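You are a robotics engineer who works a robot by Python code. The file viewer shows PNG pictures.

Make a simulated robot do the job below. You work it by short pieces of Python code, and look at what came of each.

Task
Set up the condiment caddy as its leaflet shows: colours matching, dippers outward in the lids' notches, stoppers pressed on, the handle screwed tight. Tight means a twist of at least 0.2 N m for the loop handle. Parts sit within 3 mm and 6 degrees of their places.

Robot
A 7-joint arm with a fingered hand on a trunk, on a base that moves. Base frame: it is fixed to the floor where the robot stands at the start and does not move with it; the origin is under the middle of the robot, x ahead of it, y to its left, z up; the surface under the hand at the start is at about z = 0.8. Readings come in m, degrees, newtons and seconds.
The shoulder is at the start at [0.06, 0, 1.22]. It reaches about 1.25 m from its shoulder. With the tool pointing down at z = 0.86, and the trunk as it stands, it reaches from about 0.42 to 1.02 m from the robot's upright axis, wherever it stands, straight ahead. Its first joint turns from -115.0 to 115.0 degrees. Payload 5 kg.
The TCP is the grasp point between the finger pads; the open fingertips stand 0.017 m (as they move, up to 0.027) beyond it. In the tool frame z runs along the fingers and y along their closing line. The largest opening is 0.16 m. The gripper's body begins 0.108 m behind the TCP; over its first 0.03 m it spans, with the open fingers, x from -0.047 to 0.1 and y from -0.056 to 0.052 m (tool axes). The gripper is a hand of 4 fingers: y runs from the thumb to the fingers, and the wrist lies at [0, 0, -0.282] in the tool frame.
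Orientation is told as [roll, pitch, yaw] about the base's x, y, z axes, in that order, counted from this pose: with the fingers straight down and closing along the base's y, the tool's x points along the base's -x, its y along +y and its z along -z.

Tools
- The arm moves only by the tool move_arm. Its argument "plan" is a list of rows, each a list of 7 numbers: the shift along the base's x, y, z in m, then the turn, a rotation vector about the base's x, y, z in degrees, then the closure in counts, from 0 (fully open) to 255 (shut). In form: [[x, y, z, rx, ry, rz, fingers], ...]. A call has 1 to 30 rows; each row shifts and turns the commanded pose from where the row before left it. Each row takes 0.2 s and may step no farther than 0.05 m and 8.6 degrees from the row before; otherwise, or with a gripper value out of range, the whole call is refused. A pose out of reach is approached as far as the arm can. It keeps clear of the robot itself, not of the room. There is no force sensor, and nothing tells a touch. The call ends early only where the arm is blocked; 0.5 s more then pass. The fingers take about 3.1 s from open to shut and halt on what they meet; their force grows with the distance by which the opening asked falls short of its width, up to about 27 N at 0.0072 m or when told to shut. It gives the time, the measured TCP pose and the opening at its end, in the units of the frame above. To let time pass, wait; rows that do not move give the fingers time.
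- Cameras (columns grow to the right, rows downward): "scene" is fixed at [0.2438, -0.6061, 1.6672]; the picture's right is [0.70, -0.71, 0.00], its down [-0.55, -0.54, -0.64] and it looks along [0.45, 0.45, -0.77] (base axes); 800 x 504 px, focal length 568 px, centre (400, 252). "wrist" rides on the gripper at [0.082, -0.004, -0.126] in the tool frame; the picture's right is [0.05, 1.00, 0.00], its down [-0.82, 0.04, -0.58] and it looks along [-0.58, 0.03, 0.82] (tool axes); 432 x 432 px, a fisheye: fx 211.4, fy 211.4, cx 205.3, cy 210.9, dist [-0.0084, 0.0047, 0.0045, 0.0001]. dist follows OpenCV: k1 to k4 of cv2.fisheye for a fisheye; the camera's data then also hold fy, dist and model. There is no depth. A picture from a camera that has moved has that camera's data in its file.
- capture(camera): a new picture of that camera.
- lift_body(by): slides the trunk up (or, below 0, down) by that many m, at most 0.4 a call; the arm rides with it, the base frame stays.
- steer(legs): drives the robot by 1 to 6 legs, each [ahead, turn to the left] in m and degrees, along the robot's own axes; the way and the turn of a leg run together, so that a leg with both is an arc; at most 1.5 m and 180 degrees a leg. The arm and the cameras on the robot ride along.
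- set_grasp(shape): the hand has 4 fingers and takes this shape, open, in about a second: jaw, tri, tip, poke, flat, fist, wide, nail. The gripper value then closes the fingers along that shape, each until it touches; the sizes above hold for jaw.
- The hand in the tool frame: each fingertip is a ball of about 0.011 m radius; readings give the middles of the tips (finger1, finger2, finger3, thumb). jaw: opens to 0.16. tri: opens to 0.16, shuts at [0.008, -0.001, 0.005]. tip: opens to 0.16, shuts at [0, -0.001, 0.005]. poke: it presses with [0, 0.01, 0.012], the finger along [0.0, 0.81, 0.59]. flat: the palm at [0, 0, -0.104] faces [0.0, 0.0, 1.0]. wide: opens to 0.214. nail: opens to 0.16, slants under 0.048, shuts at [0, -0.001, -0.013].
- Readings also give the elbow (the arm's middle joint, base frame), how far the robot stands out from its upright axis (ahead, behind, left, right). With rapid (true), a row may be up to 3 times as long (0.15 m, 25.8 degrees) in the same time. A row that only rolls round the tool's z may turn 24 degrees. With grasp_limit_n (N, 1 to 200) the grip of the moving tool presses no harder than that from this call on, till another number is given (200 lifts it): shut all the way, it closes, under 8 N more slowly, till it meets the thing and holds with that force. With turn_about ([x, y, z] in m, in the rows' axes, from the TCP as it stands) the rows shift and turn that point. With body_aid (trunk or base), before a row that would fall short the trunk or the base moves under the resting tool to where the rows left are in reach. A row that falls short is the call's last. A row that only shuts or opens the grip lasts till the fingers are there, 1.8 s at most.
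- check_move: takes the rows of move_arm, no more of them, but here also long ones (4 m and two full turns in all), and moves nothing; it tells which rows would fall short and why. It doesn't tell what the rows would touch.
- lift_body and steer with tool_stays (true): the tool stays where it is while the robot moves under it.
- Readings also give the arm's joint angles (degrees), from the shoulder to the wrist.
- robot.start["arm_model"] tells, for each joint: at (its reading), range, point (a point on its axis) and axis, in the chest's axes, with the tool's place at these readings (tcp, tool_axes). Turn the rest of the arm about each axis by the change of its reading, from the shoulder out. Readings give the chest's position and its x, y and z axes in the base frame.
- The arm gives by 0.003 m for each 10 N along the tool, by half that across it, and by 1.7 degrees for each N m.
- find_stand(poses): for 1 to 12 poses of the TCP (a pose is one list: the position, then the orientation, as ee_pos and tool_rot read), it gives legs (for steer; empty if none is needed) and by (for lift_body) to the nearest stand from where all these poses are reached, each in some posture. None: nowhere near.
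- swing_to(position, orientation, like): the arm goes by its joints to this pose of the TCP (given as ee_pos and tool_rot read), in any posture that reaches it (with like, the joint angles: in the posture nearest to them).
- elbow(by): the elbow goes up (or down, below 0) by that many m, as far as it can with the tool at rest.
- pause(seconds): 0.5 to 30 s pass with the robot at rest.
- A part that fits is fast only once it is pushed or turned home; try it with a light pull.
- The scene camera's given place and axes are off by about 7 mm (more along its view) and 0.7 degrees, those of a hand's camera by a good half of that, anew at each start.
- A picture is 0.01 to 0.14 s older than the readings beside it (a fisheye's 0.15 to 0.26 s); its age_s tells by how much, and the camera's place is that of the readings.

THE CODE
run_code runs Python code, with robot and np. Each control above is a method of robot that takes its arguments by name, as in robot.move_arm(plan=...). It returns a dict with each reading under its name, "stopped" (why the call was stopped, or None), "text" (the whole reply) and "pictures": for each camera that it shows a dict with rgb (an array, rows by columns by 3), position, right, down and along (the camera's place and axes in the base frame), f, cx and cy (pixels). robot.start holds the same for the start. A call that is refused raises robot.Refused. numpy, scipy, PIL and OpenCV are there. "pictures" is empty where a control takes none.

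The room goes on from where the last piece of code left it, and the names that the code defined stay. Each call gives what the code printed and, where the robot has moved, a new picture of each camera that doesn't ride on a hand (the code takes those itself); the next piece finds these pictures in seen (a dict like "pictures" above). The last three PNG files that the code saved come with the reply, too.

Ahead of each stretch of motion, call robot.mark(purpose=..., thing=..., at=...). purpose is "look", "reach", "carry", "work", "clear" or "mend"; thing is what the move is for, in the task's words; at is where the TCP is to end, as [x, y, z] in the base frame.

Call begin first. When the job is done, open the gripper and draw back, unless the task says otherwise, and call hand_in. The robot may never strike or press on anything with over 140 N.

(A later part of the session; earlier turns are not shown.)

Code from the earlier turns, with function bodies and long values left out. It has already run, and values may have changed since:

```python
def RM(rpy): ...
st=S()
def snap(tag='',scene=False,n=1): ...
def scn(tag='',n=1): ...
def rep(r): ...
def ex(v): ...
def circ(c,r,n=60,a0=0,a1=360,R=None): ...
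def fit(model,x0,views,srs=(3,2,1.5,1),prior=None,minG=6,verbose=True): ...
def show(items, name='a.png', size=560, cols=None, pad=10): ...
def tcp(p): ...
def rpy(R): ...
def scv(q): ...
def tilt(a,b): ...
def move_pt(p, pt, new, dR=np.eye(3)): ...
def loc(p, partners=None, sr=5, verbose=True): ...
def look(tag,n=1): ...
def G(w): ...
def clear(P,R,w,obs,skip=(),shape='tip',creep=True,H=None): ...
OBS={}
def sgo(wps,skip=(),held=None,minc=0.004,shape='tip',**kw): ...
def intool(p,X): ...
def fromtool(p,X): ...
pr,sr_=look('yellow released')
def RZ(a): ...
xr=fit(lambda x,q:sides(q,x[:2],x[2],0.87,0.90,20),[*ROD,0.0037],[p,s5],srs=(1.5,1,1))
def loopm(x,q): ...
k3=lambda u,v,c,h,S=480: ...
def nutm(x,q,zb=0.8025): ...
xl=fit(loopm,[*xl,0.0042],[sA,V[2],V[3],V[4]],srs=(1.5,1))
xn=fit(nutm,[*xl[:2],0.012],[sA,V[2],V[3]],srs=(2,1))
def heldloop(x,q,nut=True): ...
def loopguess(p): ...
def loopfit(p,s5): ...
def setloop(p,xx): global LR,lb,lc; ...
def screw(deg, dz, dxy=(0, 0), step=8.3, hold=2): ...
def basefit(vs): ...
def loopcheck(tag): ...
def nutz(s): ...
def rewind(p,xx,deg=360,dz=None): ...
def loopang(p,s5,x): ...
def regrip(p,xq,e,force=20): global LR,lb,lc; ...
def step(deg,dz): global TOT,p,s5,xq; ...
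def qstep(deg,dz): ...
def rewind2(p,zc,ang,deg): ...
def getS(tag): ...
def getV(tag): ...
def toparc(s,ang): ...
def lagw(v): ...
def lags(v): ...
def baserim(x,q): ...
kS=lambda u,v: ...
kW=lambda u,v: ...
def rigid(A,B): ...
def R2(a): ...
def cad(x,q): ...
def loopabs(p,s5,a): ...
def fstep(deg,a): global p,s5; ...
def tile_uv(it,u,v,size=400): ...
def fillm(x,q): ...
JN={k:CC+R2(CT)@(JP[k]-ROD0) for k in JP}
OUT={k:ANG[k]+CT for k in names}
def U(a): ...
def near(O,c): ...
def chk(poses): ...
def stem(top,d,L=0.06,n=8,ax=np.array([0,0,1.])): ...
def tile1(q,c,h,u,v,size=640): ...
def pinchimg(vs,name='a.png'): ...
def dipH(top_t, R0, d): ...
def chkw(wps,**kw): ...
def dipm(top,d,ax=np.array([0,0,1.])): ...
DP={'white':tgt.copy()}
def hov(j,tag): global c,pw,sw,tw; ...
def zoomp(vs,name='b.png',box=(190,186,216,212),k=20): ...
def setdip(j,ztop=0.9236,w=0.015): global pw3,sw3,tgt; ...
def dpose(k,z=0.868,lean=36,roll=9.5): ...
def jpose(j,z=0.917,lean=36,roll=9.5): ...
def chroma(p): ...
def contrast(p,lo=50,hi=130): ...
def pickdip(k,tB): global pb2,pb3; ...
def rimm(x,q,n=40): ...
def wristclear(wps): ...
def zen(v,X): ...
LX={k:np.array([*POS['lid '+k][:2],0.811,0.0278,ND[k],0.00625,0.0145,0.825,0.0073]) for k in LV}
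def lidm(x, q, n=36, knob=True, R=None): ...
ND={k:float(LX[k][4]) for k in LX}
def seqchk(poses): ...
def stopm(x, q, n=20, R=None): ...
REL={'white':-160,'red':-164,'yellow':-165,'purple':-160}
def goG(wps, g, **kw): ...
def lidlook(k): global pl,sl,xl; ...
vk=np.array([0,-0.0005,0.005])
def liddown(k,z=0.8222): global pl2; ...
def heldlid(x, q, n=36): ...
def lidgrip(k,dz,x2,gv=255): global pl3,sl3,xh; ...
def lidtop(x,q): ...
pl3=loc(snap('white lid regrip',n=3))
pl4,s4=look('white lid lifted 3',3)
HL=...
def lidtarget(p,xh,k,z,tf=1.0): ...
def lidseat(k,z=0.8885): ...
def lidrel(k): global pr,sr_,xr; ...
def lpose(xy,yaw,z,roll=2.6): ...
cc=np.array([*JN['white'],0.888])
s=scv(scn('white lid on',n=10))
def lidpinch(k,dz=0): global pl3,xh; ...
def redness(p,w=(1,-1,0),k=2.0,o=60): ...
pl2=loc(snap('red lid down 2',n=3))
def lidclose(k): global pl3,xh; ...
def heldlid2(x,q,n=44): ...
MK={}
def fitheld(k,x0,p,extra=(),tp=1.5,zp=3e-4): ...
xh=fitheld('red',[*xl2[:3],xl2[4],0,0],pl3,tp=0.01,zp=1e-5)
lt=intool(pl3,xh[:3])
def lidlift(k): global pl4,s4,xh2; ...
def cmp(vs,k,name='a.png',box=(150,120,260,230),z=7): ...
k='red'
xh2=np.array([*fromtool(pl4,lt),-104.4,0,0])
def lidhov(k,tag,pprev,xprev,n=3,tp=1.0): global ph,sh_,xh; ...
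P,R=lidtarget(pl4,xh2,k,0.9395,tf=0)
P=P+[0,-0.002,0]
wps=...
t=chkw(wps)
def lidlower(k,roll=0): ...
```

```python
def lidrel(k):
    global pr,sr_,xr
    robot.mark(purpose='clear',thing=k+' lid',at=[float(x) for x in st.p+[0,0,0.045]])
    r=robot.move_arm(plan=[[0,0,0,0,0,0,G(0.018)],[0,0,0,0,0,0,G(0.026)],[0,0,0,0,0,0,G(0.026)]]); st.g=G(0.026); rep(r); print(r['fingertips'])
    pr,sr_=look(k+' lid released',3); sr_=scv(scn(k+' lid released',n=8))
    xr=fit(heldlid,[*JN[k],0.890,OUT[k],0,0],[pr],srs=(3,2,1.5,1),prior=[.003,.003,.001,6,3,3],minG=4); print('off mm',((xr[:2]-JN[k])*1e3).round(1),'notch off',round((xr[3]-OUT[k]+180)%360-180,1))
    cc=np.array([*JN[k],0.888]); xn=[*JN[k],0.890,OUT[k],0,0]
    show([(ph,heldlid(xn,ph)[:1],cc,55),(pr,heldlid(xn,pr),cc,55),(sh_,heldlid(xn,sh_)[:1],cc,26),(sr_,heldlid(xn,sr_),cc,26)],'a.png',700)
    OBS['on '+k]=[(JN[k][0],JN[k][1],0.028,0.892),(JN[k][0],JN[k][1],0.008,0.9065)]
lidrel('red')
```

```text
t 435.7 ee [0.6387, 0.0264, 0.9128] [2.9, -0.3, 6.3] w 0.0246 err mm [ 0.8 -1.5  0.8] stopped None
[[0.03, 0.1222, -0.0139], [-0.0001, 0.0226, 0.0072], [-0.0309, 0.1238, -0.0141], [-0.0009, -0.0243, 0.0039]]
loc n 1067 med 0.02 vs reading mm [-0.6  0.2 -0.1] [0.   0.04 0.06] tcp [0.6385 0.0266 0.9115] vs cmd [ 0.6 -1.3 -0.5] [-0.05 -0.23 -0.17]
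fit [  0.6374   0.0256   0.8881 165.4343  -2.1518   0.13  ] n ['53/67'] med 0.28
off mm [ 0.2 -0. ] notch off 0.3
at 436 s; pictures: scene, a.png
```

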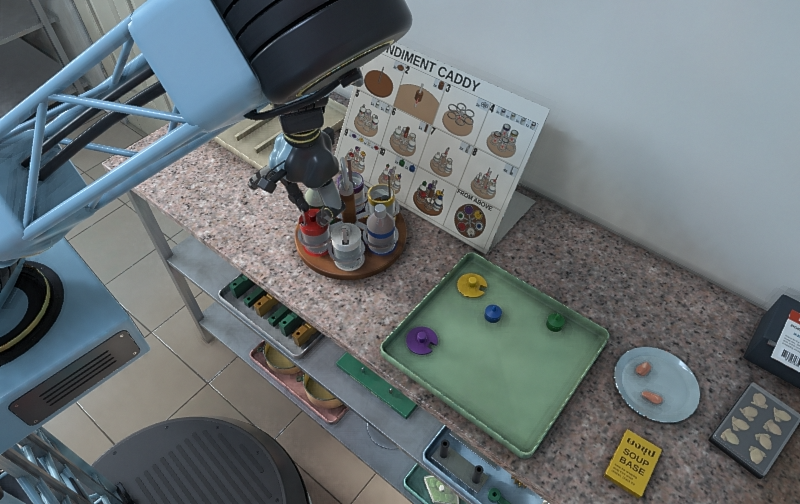

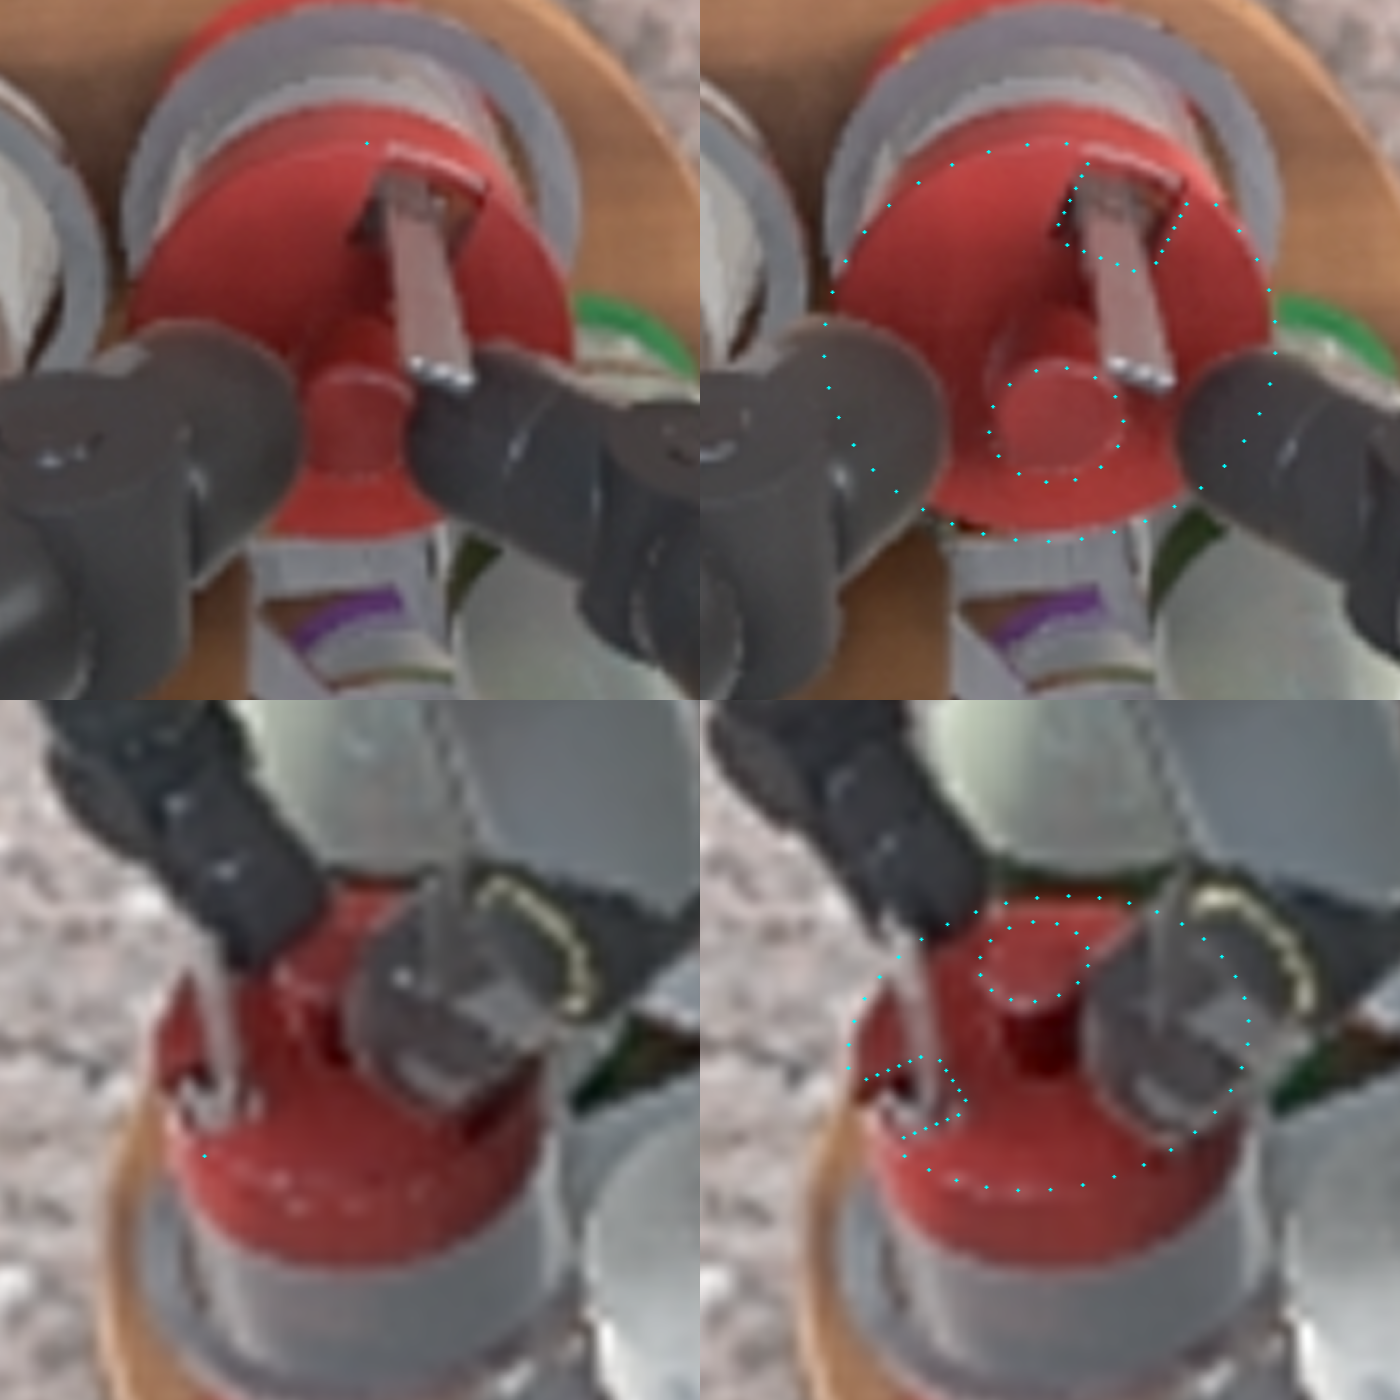

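```python
def lpose(xy,yaw,z,roll=1.3): R=RM([roll,0,yaw]); return np.array([xy[0],xy[1],z])-R@vk,R
k='yellow'; yp=ND[k]+REL[k]; PH,RH=lpose(LX[k],yp,0.847)
w1=[(st.p+[0,0,0.04],None,None,0.02),(st.p+[-0.025,-0.04,0.062],RM([2.5,0,-8]),G(0.028)),(np.array([0.625,-0.14,0.985]),RM([2,0,-80]),None),(np.array([0.70,-0.225,0.945]),RM([1.5,0,-165]),None),(PH+[-0.008,0.004,0.025],RM([1.3,0,yp+5]),None),(PH+[0,0.002,0.001],RH,None,0.02)]
t=chkw(w1+[(PH-[0,0,0.023],RH,None)]); assert 'every' in t
robot.mark(purpose='reach',thing='yellow lid',at=[float(x) for x in lpose(LX[k],yp,0.8255)[0]])
sgo(w1,skip=('on red','red'),minc=0.005)
print(st.last['fingertips'],st.last['joint angles'])
LX[k][2]=0.8088; LX[k][7]=0.8248; LX[k][5]=0.0064; LX[k][6]=0.0146
lidlook(k)
s=scv(scn('red lid on',n=10)); cc=np.array([*JN['red'],0.888]); xn=[*JN['red'],0.890,OUT['red'],0,0]
show([(s,heldlid(xn,s),cc,26),(s,heldlid(xn,s)[:1],cc,26)],'b.png',600)
```

```text
20 every row is in reach
min clearance (np.float64(-0.0142), 'spare-loop', array([ 0.618, -0.063,  0.978]))
Traceback (most recent call last):
  File "code164", line 6, in <module>
    sgo(w1,skip=('on red','red'),minc=0.005)
    ~~~^^^^^^^^^^^^^^^^^^^^^^^^^^^^^^^^^^^^^
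  File "code42", line 14, in sgo
    assert pathcheck(wps,skip,held,shape)>minc
           ^^^^^^^^^^^^^^^^^^^^^^^^^^^^^^^^^^^
AssertionError
at 436 s; pictures: scene
```

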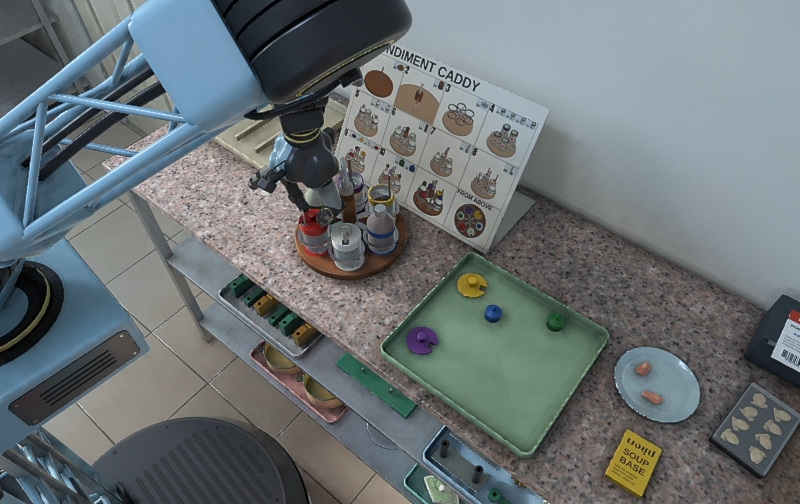

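```python
w1=[(st.p+[0,0,0.04],None,None,0.02),(st.p+[-0.025,-0.045,0.062],RM([2.5,0,2]),G(0.028)),(np.array([0.62,-0.16,0.98]),RM([2,0,-35]),None),(np.array([0.70,-0.235,0.945]),RM([1.5,0,-150]),None),(PH+[-0.008,0.004,0.025],RM([1.3,0,yp+5]),None),(PH+[0,0.002,0.001],RH,None,0.02)]
t=chkw(w1+[(PH-[0,0,0.023],RH,None)]); assert 'every' in t
sgo(w1,skip=('on red','red'),minc=0.005)
print(st.last['fingertips'],st.last['joint angles'])
LX[k][2]=0.8088; LX[k][7]=0.8248; LX[k][5]=0.0064; LX[k][6]=0.0146
lidlook(k)
s=scv(scn('red lid on',n=10)); cc=np.array([*JN['red'],0.888]); xn=[*JN['red'],0.890,OUT['red'],0,0]
show([(s,heldlid(xn,s),cc,26),(s,heldlid(xn,s)[:1],cc,26)],'b.png',600)
```

```text
21 every row is in reach
min clearance (np.float64(-0.0083), 'spare-loop', array([ 0.618, -0.117,  0.978]))
Traceback (most recent call last):
  File "code165", line 3, in <module>
    sgo(w1,skip=('on red','red'),minc=0.005)
    ~~~^^^^^^^^^^^^^^^^^^^^^^^^^^^^^^^^^^^^^
  File "code42", line 14, in sgo
    assert pathcheck(wps,skip,held,shape)>minc
           ^^^^^^^^^^^^^^^^^^^^^^^^^^^^^^^^^^^
AssertionError
at 436 s; pictures: scene
```

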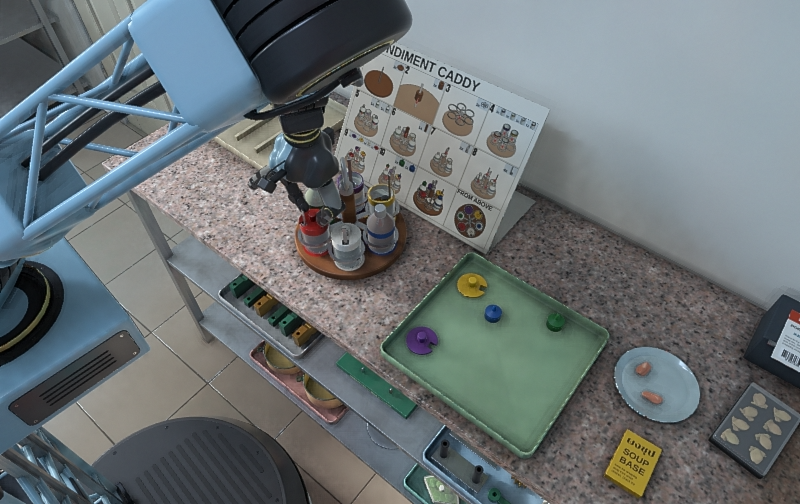

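```python
w1=[(st.p+[0,0,0.04],None,None,0.02),(st.p+[-0.025,-0.045,0.062],RM([2.5,0,5]),G(0.028)),(np.array([0.62,-0.18,0.975]),RM([2,0,-12]),None),(np.array([0.69,-0.245,0.945]),RM([1.5,0,-120]),None),(PH+[-0.008,0.002,0.025],RM([1.3,0,yp+5]),None),(PH+[0,0.002,0.001],RH,None,0.02)]
t=chkw(w1+[(PH-[0,0,0.023],RH,None)]); assert 'every' in t
sgo(w1,skip=('on red','red'),minc=0.008)
print(st.last['fingertips'],st.last['joint angles'])
LX[k][2]=0.8088; LX[k][7]=0.8248; LX[k][5]=0.0064; LX[k][6]=0.0146
lidlook(k)
s=scv(scn('red lid on',n=10)); cc=np.array([*JN['red'],0.888]); xn=[*JN['red'],0.890,OUT['red'],0,0]
show([(s,heldlid(xn,s),cc,26),(s,heldlid(xn,s)[:1],cc,26)],'b.png',600)
```

```text
22 every row is in reach
min clearance (np.float64(0.0125), 'finger-dip red', array([0.636, 0.025, 0.941]))
t 444.5 ee [0.7808, -0.2536, 0.8524] [1.0, -0.1, 126.8] w 0.0264 err mm [ 1.5 -1.5 -0.6] stopped None
[[0.0297, 0.1243, -0.0148], [0.0006, 0.0244, 0.0071], [-0.0292, 0.1231, -0.0125], [0.0008, -0.0274, 0.0039]] [30.5, 50.1, 11.9, 100.6, -19.2, 32.0, 136.9]
loc n 224 med 0.07 vs reading mm [ 0.1 -1.7 -0.6] [-0.01  0.18 -0.13] tcp [ 0.7804 -0.2554  0.8517] vs cmd [ 1.2 -3.4 -1.3] [ 0.16 -0.02  0.02]
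fit [  0.7798  -0.254    0.8088   0.0277 -69.5759   0.0064   0.0146   0.8248   0.0063] n ['58/67'] med 0.12
shift [ 0.2 -0.1] -1.2
at 445 s; pictures: scene, a.png, b.png
```

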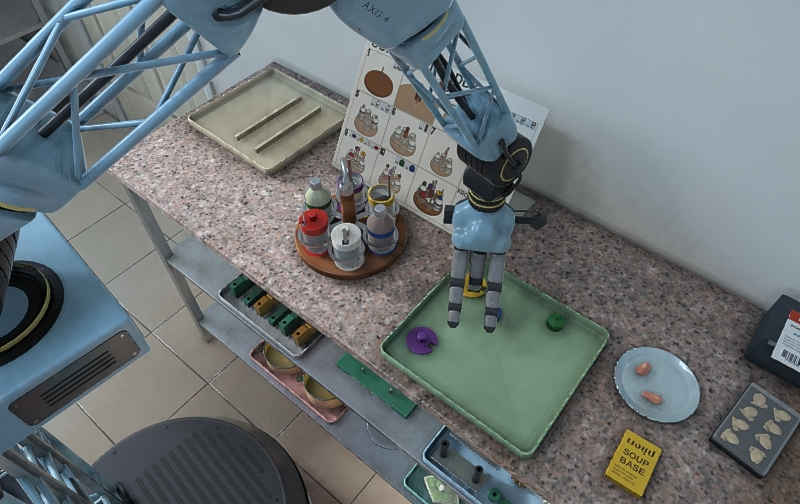

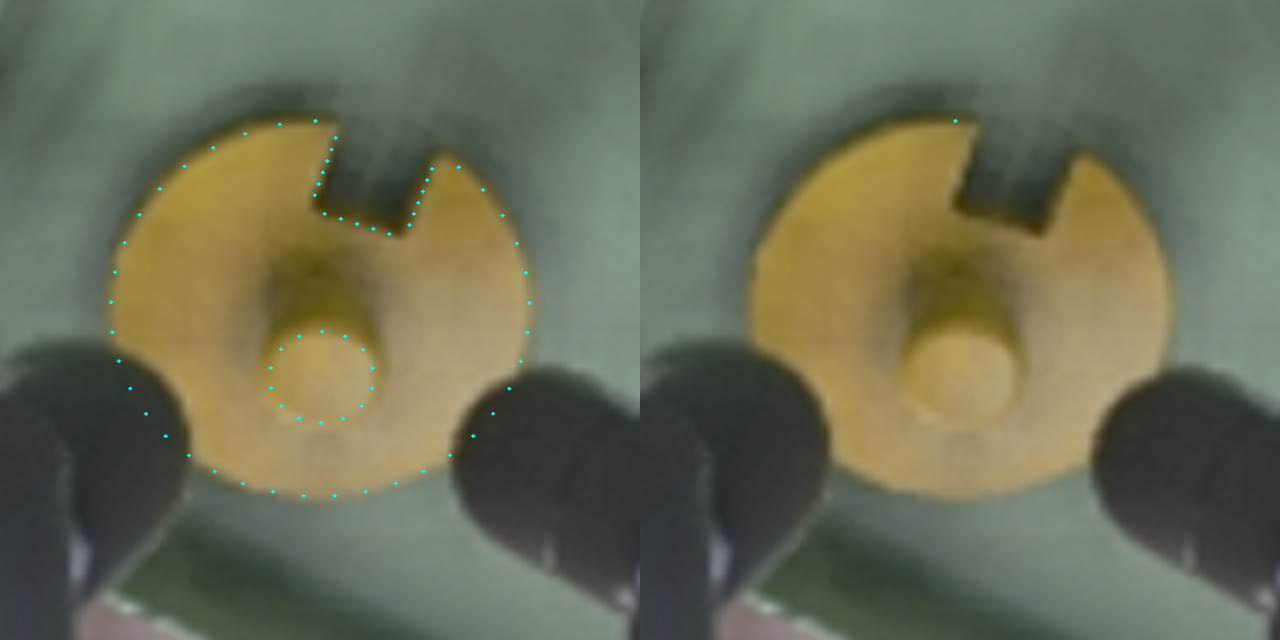

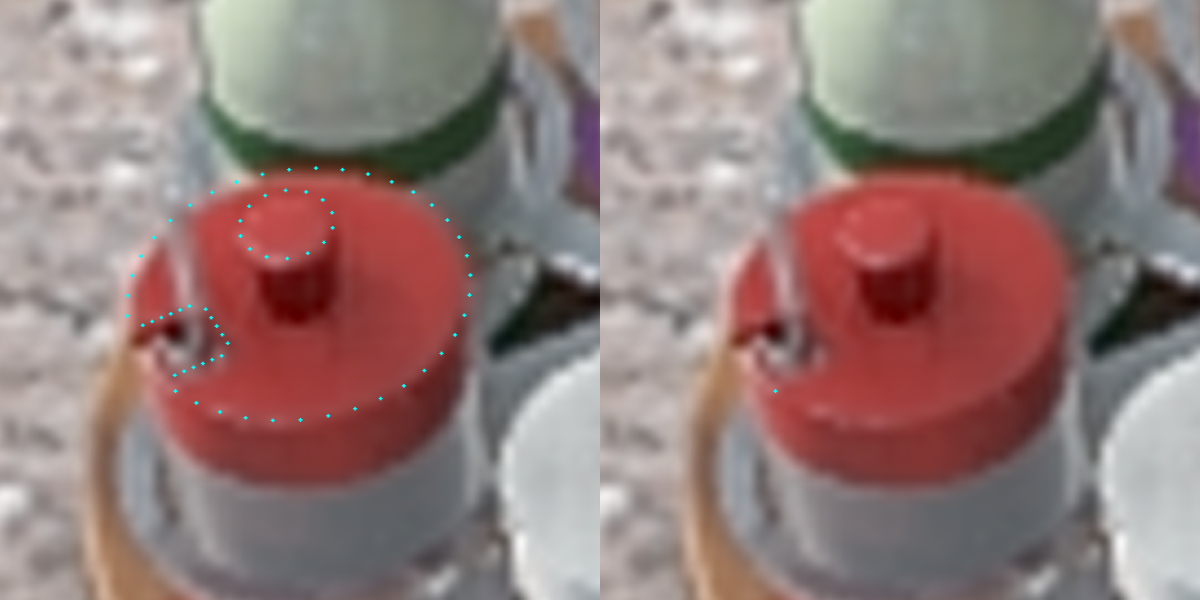

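```python
xl[8]=0.0074
xl2=liddown('yellow',0.8255); print(st.last['fingertips'],tcp(pl2)[0],rpy(tcp(pl2)[1]))
```

```text
[-0.0009  0.0012 -0.0212]
t 446.2 ee [0.7812, -0.2521, 0.833] [1.2, -0.1, 126.3] w 0.0264 err mm [ 2.9 -1.2  1.2] stopped None
loc n 195 med 0.06 vs reading mm [-1.4 -1.2 -0.6] [0.02 0.03 0.04] tcp [ 0.7791 -0.2539  0.8316] vs cmd [ 0.8 -3.1 -0.3] [ 0.19 -0.08 -0.19]
fit [  0.7801  -0.2538   0.8088   0.0277 -70.4462   0.0064   0.0146   0.8248   0.0074] n ['49/67'] med 0.14
pinch-knob mm [-0.7  0.2] z 0.8265479769648251 [np.float64(0.8487), np.float64(0.8249), np.float64(0.8465), np.float64(0.8271)]
[[0.0297, 0.1243, -0.0148], [0.0006, 0.0244, 0.0071], [-0.0292, 0.1231, -0.0125], [0.0008, -0.0274, 0.0039]] [ 0.7791 -0.2539  0.8316] [  1.1208  -0.1057 126.4501]
at 446 s; pictures: scene, a.png
```

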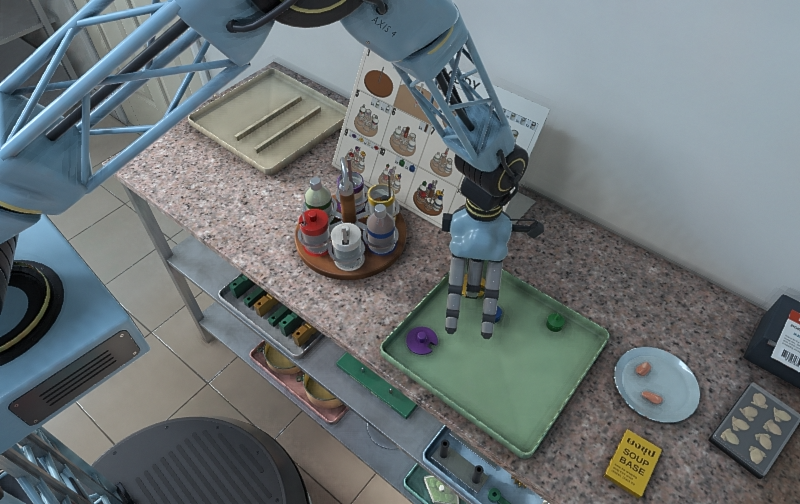

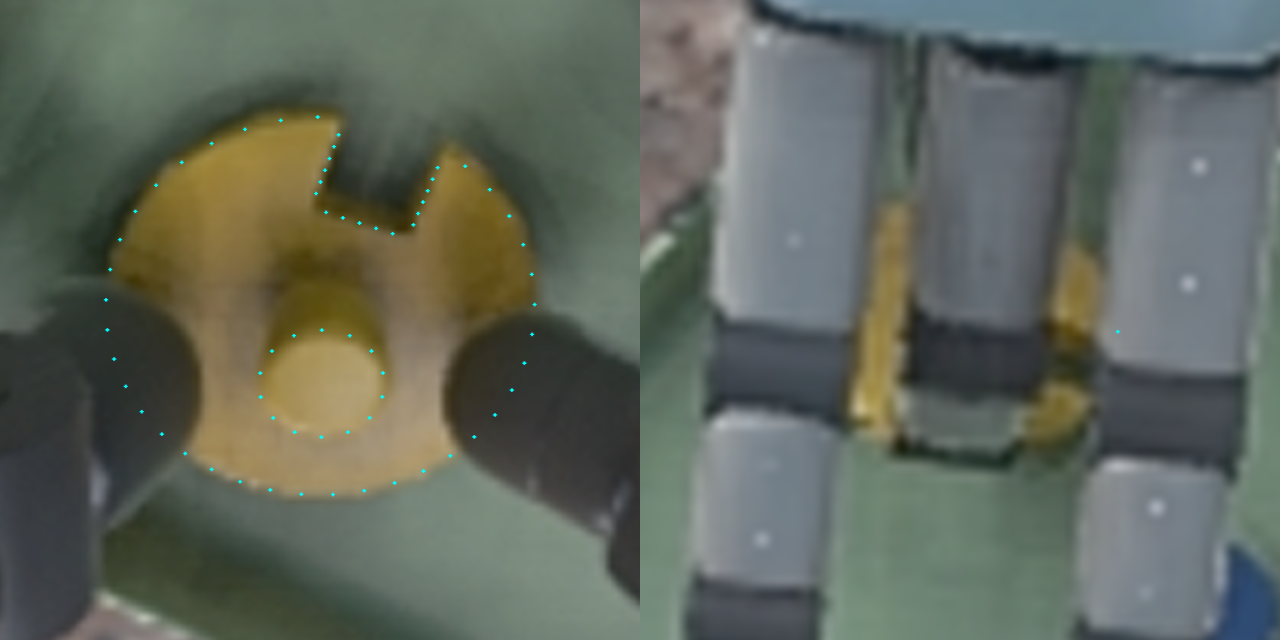

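```python
def lidpinch(k,dz=0):
    global pl3,xh,lt
    r=robot.move_arm(plan=[[0,0,dz,0,0,0,G(0.024)],[0,0,0,0,0,0,255]],grasp_limit_n=8); st.p=st.p+[0,0,dz]; st.g=255; rep(r); print(r['fingertips'])
    pl3=loc(snap(k+' lid gripped',n=3))
    xh=fitheld(k,[*xl2[:3],xl2[4],0,0],pl3,tp=0.01,zp=1e-5); lt=intool(pl3,xh[:3]); print('in tool',lt,[fromtool(pl3,t)[2].round(4) for t in st.last['fingertips']])
    show([(pl3,heldlid(xh,pl3),xh[:3],52),(contrast(pl3,10,170),heldlid(xh,pl3)[:1],xh[:3],52)],'a.png',640)
lidpinch('yellow',-0.0007)
```

```text
t 447.9 ee [0.7802, -0.2526, 0.8313] [1.2, -0.1, 126.3] w 0.0117 err mm [ 1.9 -1.7  0.2] stopped None
[[0.0303, 0.1109, -0.0043], [-0.0001, 0.0152, 0.0061], [-0.0301, 0.1111, -0.0034], [0.0007, -0.0177, 0.0042]]
loc n 187 med 0.06 vs reading mm [-0.6 -1.5 -0.6] [-0.01 -0.01  0.03] tcp [ 0.7793 -0.254   0.8304] vs cmd [ 1.  -3.1 -0.8] [ 0.15 -0.09 -0.21]
fit [  0.7811  -0.2545   0.8088 -72.1426   0.      -0.0001] n ['25/41'] med 0.29
in tool [ 0.0015 -0.0016  0.0215] [np.float64(0.8368), np.float64(0.8246), np.float64(0.836), np.float64(0.8258)]
at 448 s; pictures: scene, a.png
```

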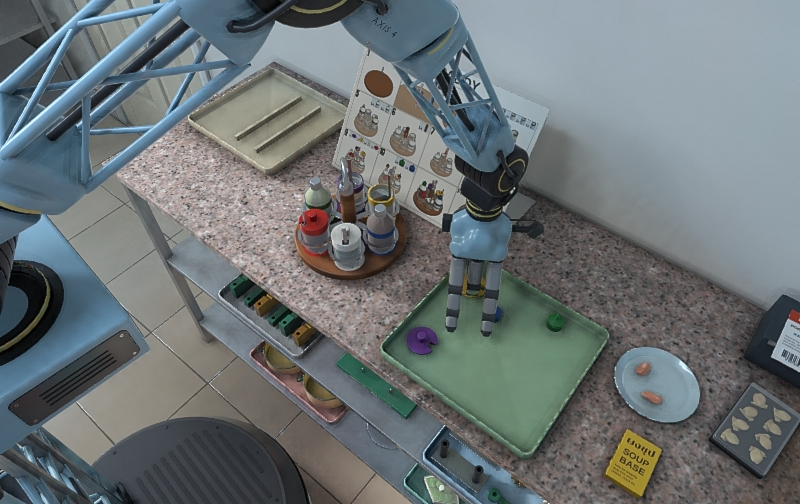

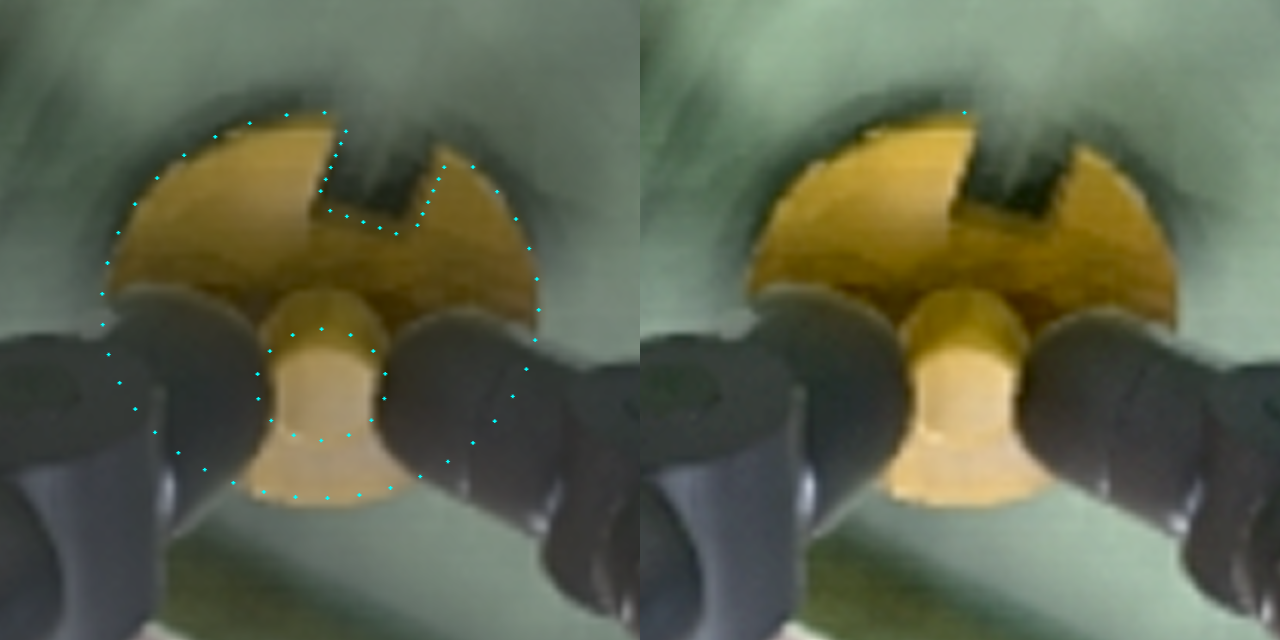

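```python
k='yellow'
MK.clear(); xh=fit(heldlid2,[*xl2[:3],xl2[4],0,0],[pl3],srs=(3,2,1.5,1),prior=[.003,.003,1e-5,6,.01,.01],minG=4); print(intool(pl3,xh[:3]))
xg=xh.copy()
P,R=lidtarget(pl3,xg,k,0.9395,tf=0); R=ex(np.radians(1)*np.array([*U(rpy(R)[2]),0]))@R; print(P,rpy(R))
OBS.pop('lid yellow',None)
for dz in (0,-0.025,-0.05): print(clear(P+[0.001,-0.002,dz],R,0.012,near(OBS,P),skip=(k,)),clear(P+[0.001,-0.002,dz],R,0.026,near(OBS,P),skip=(k,)))
yf=rpy(R)[2]; yf=yf-360 if yf>0 else yf
wps=[(st.p+[0,0,0.006],None,None,0.004),(st.p+[0,0,0.03],None,None,0.014),(np.array([0.785,-0.20,0.945]),RM([1.5,0,-215]),None,0.035),(P+[0.006,-0.07,0.018],RM([2,0,yf-3]),None,0.04),(P,R,None,0.025)]
t=chkw(wps); assert 'every' in t
robot.mark(purpose='carry',thing='yellow lid',at=[float(x) for x in P-[0,0,0.05]])
sgo(wps,held=HL,minc=0.005); print(st.last['fingertips'])
lidhov(k,'yellow lid over jar',pl3,xg)
```

```text
fit [  0.7801  -0.2533   0.8088 -68.8366  -0.0001  -0.0001] n ['39/41'] med 0.19
[-0.     -0.0015  0.0215]
[ 0.7768 -0.0102  0.9618] [   2.3       0.     -179.3697]
(np.float64(0.025234216695403905), 'finger-dip yellow') (np.float64(0.027813868339085016), 'finger-dip yellow')
(np.float64(0.008801251065438933), 'finger-dip yellow') (np.float64(0.013065795317434266), 'finger-dip yellow')
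(np.float64(0.00797467060352063), 'finger-dip yellow') (np.float64(0.012353005729854307), 'finger-dip yellow')
19 every row is in reach
min clearance (np.float64(0.0086), 'held-dip yellow', array([ 0.777, -0.01 ,  0.962]))
t 451.9 ee [0.7781, -0.0107, 0.9613] [1.9, 0.0, -179.9] w 0.0116 err mm [ 1.3 -0.5 -0.5] stopped None
[[0.0291, 0.0959, 0.0054], [-0.0001, 0.0152, 0.0061], [-0.0297, 0.0951, 0.0048], [0.0007, -0.0177, 0.0042]]
loc n 766 med 0.04 vs reading mm [-0.1 -1.3 -0. ] [-0.08  0.07  0.13] tcp [ 0.7781 -0.0125  0.9602] vs cmd [ 1.4 -2.3 -1.6] [ 0.31  0.03 -0.37]
fit [  0.778   -0.012    0.9386 -14.1525  -0.5992  -1.1655] n ['38/42'] med 0.24
predicted off [0.4 0.6] -0.2 | in tool [-0.0002 -0.0013  0.0215] off mm [0.3 0.4] notch off 0.7
at 452 s; pictures: scene, a.png
```

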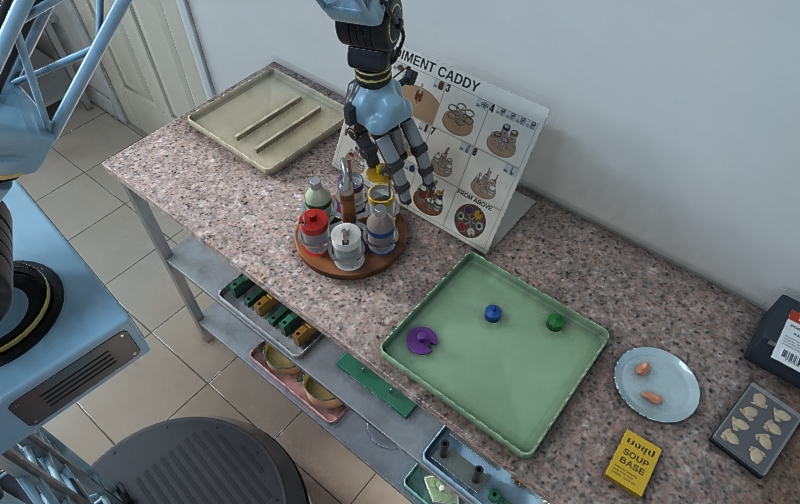

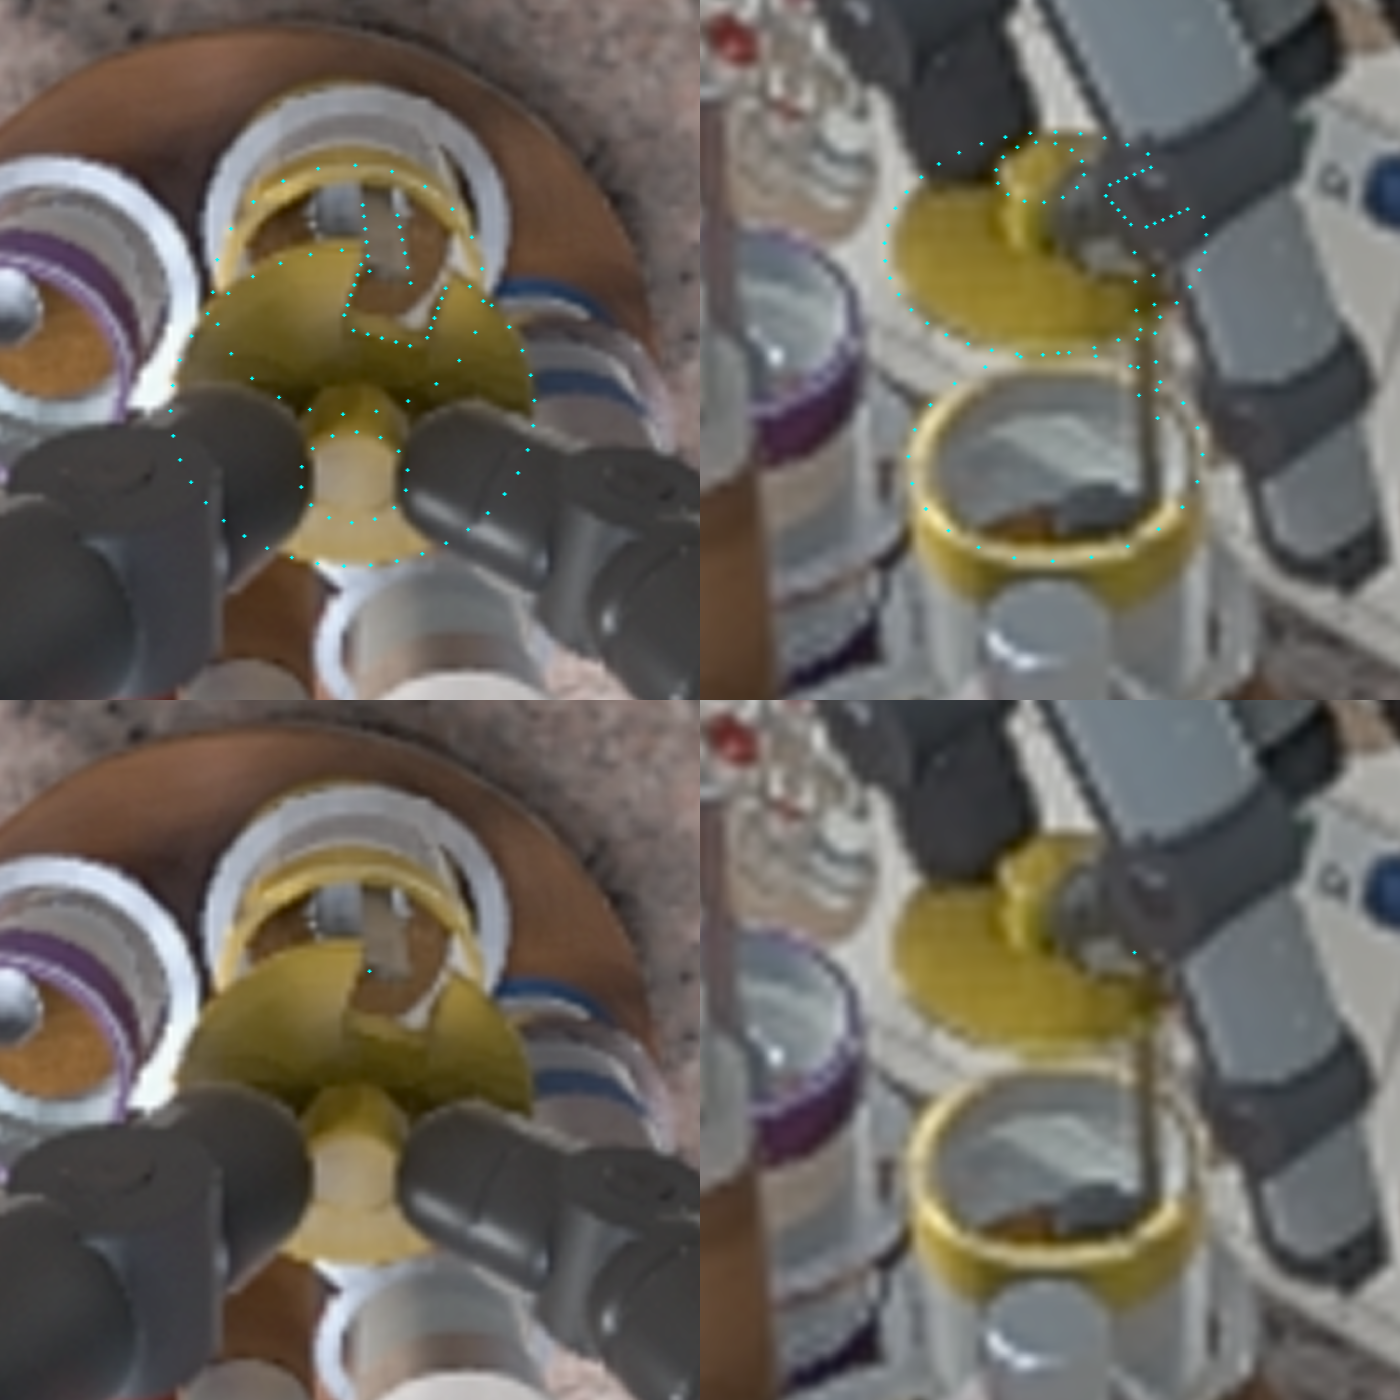

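```python
xh[0]+=0.0004; xh[4]=xh[5]=0
lidlower('yellow',0)
```

```text
[-0.0007 -0.0004 -0.0411] [  2.3      0.     179.9328]
(np.float64(0.010288669653573794), 'finger-dip yellow') (np.float64(0.014535599813917806), 'finger-dip yellow')
(np.float64(0.008752973782621383), 'finger-dip yellow') (np.float64(0.013221031895619602), 'finger-dip yellow')
(np.float64(0.008752973782621383), 'finger-dip yellow') (np.float64(0.013221031895619602), 'finger-dip yellow')
min clearance (np.float64(0.0087), 'finger-dip yellow', array([ 0.776, -0.011,  0.921]))
t 454.0 ee [0.7782, -0.0098, 0.921] [2.0, 0.0, 179.7] w 0.0116 err mm [2.1 0.8 0.3] stopped None
loc n 544 med 0.04 vs reading mm [-0.5 -1.6  0.1] [0.05 0.05 0.  ] tcp [ 0.7781 -0.0122  0.9203] vs cmd [ 2.  -1.6 -0.4] [ 0.43  0.06 -0.18]
fit [  0.7786  -0.0114   0.8987 -15.8112   0.3549   0.2942] n ['31/41'] med 0.11
predicted off [0.7 0.7] 0.2 | in tool [ 0.0004 -0.0015  0.0215] off mm [0.9 0.9] notch off -1.0
[[0.0291, 0.0959, 0.0054], [-0.0001, 0.0152, 0.0061], [-0.0297, 0.0951, 0.0048], [0.0007, -0.0177, 0.0042]]
at 454 s; pictures: scene, a.png
```

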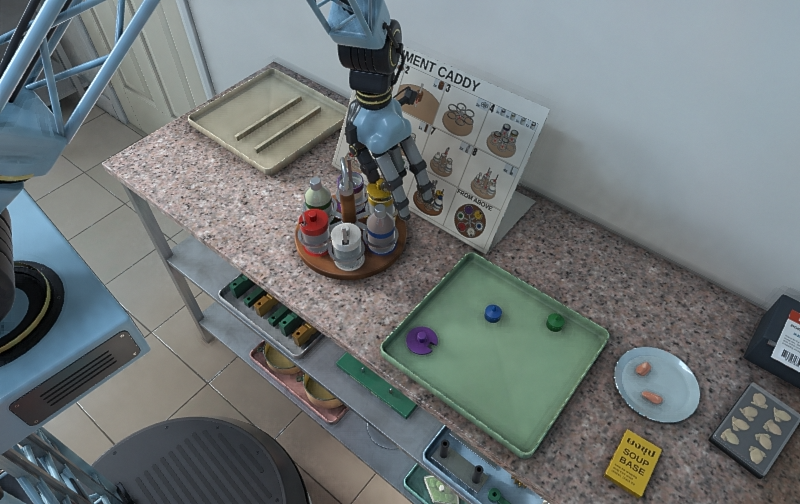

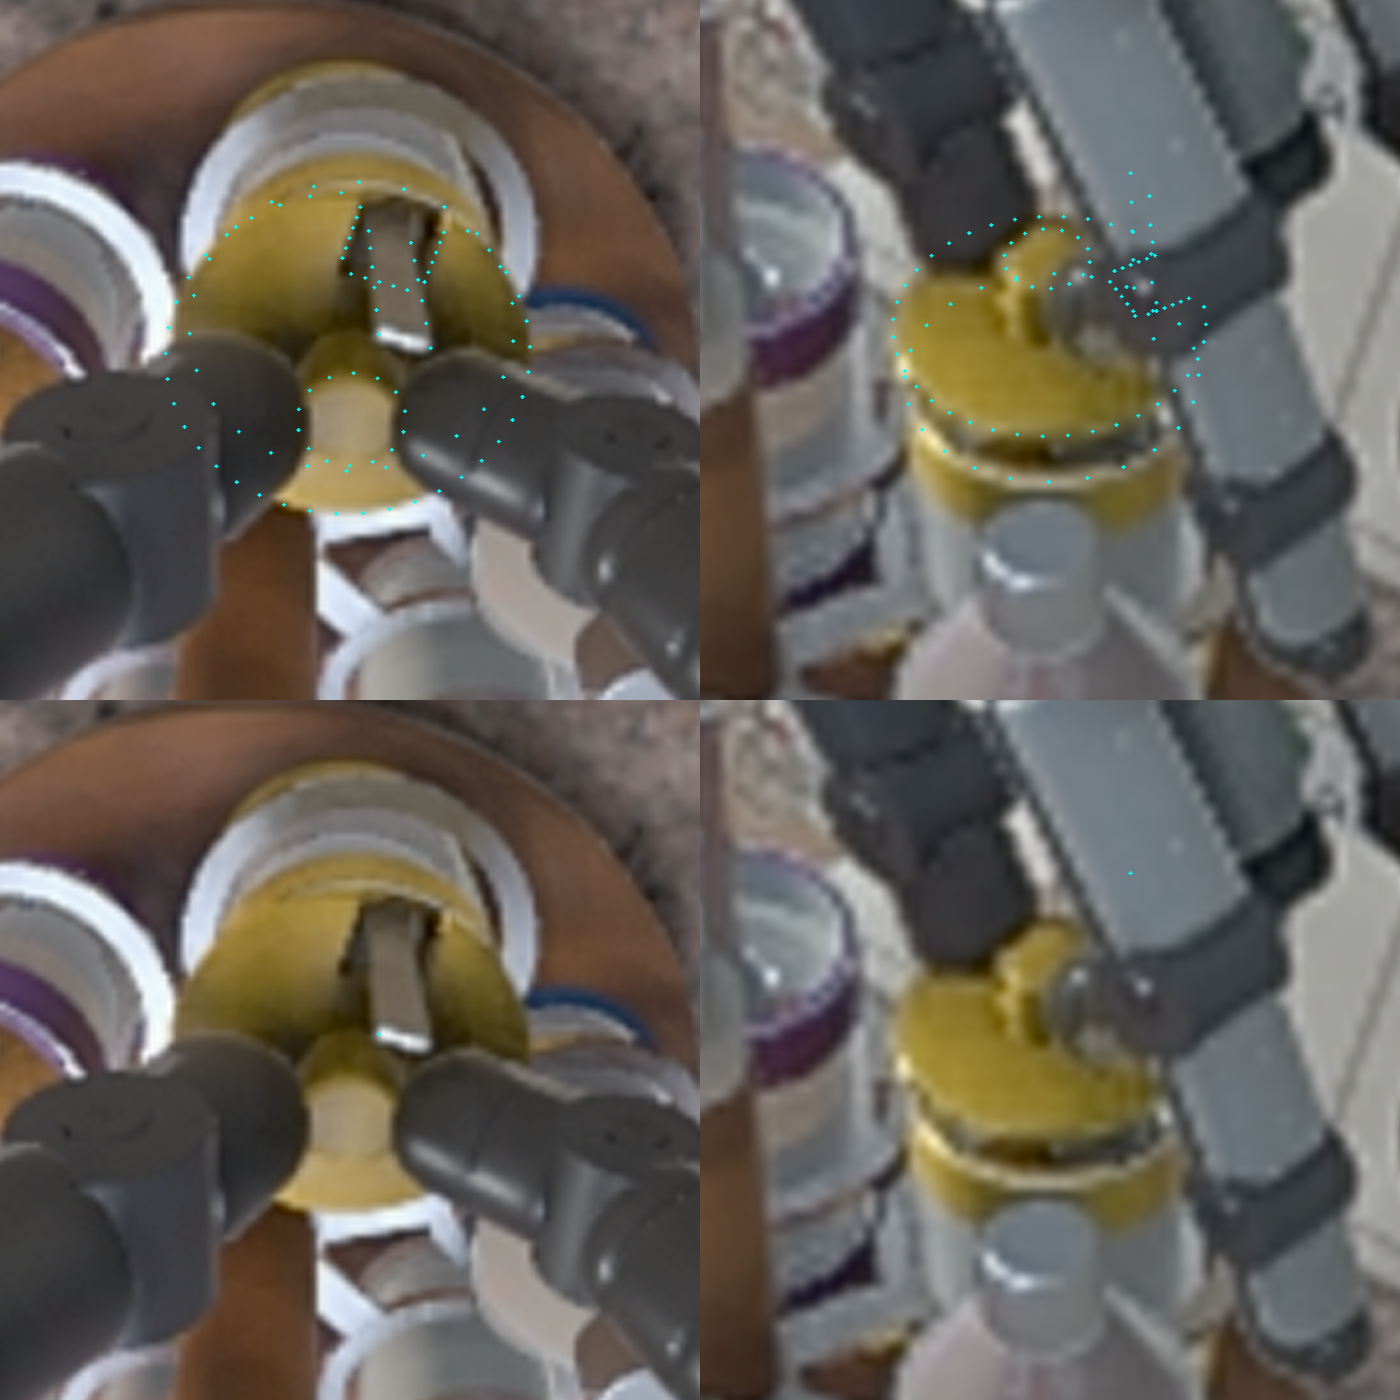

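```python
xh[3]=OUT['yellow']-0.3; xh[4]=xh[5]=0
lidseat('yellow',0.8884)
```

```text
[-0.0009 -0.0009 -0.0103] [-0.  -0.   0.3]
t 455.3 ee [0.7777, -0.0117, 0.9114] [2.0, 0.0, 179.7] w 0.0116 err mm [ 2.5 -0.2  1. ] stopped None
[[0.0291, 0.0959, 0.0054], [-0.0001, 0.0152, 0.0061], [-0.0297, 0.0951, 0.0048], [0.0007, -0.0177, 0.0042]]
loc n 494 med 0.04 vs reading mm [-0.5 -0.6 -0.8] [ 0.03 -0.    0.04] tcp [ 0.7771 -0.013   0.9102] vs cmd [ 1.9 -1.5 -0.2] [ 0.42  0.05 -0.49]
fit [  0.777   -0.0124   0.8886 -14.8556   0.1313   0.4523] n ['34/42'] med 0.18
predicted off [-0.1  0. ] -0.3 | in tool [-0.0002 -0.0013  0.0215] off mm [-0.7 -0.1] notch off -0.0
at 455 s; pictures: scene, a.png
```

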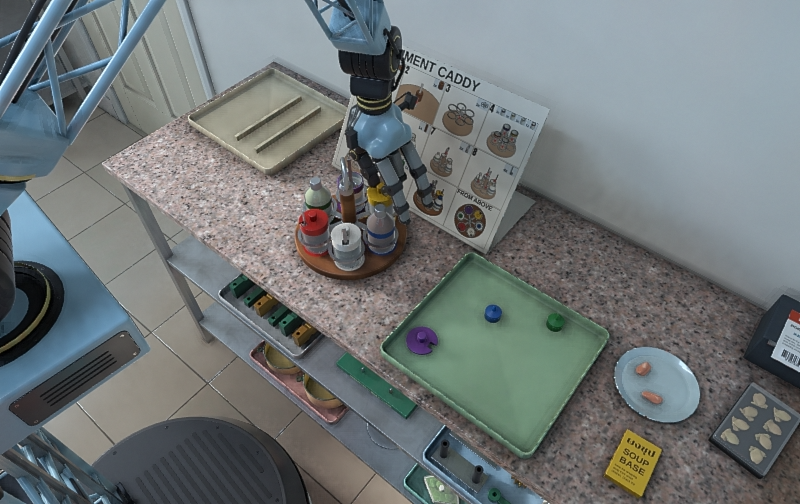

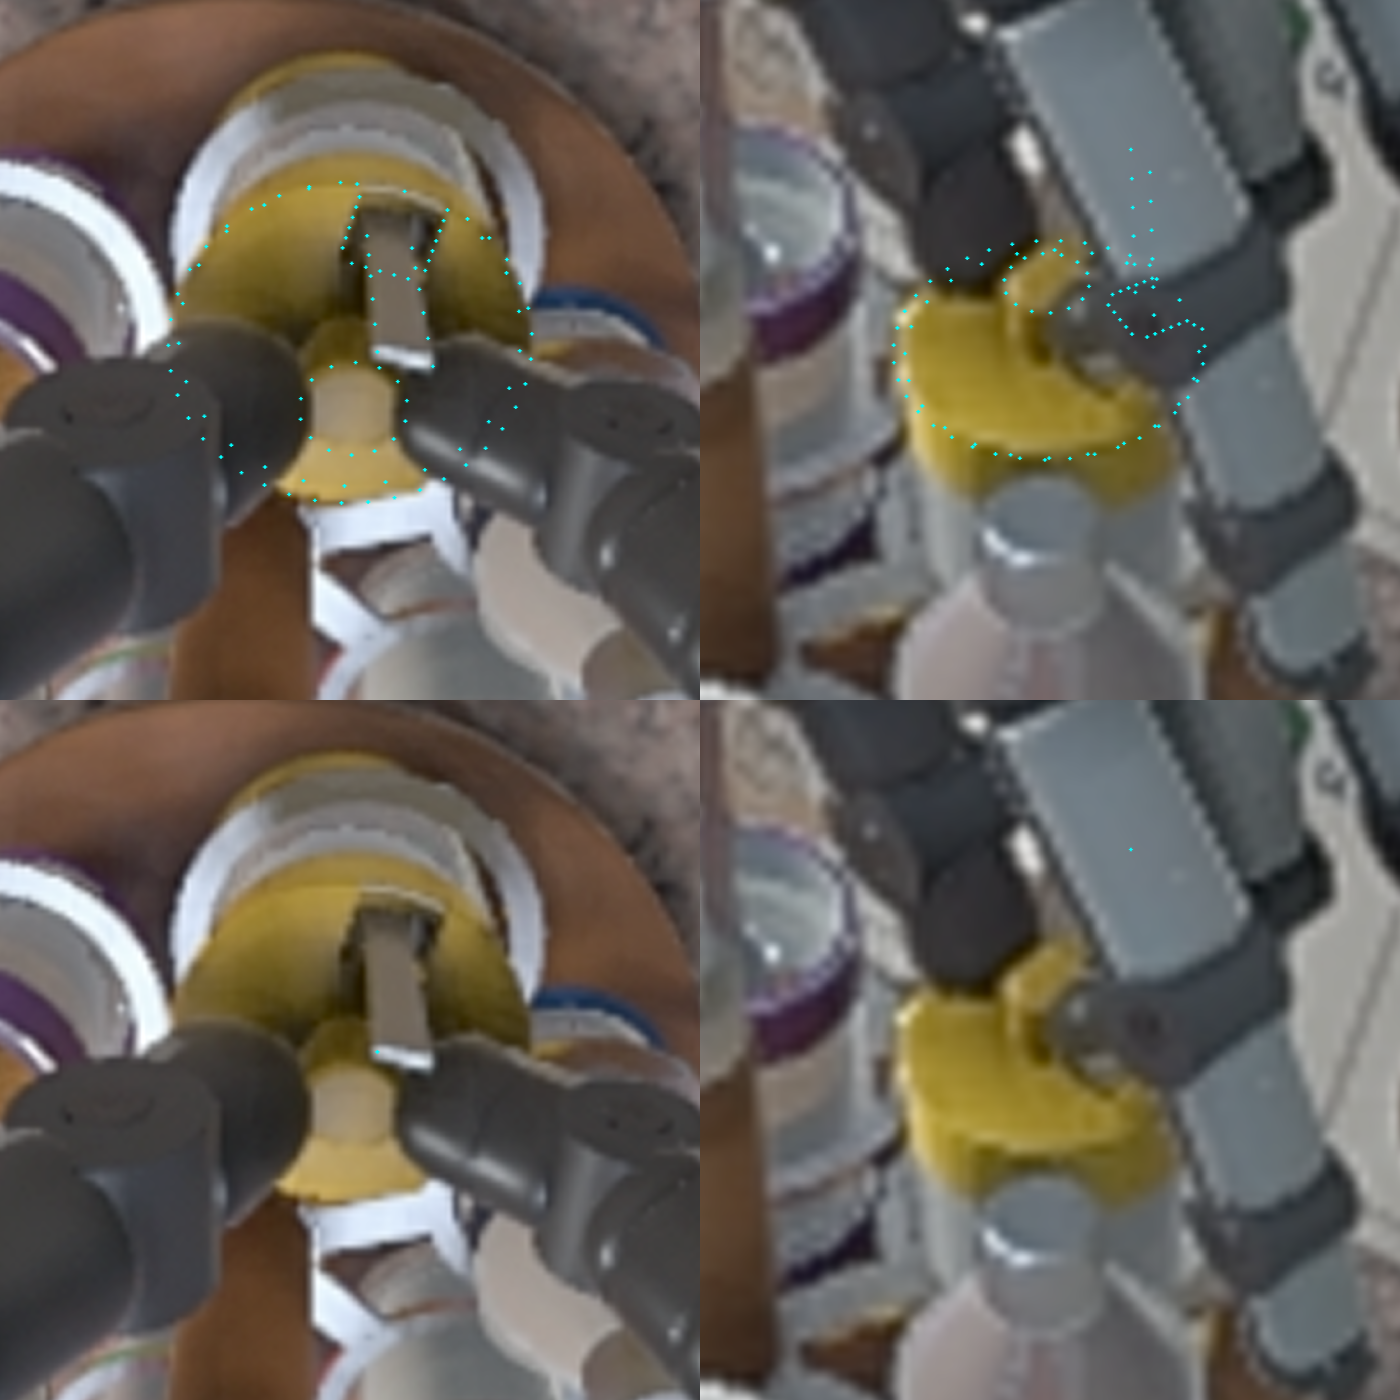

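```python
lidrel('yellow')
```

```text
t 457.4 ee [0.7778, -0.0117, 0.9115] [2.0, 0.0, -179.8] w 0.0249 err mm [ 2.6 -0.2  1.1] stopped None
[[0.0304, 0.1239, -0.0143], [0.0005, 0.0229, 0.0064], [-0.0298, 0.1252, -0.0151], [-0.0003, -0.0244, 0.0038]]
loc n 518 med 0.04 vs reading mm [-0.5 -0.9 -0.6] [-0.    0.1  -0.02] tcp [ 0.7773 -0.0129  0.9102] vs cmd [ 2.  -1.4 -0.2] [0.39 0.04 0.02]
fit [  0.7778  -0.0121   0.8902 -14.826   -0.6928  -0.4584] n ['46/67'] med 0.15
off mm [0.1 0.2] notch off 0.0
at 457 s; pictures: scene, a.png
```

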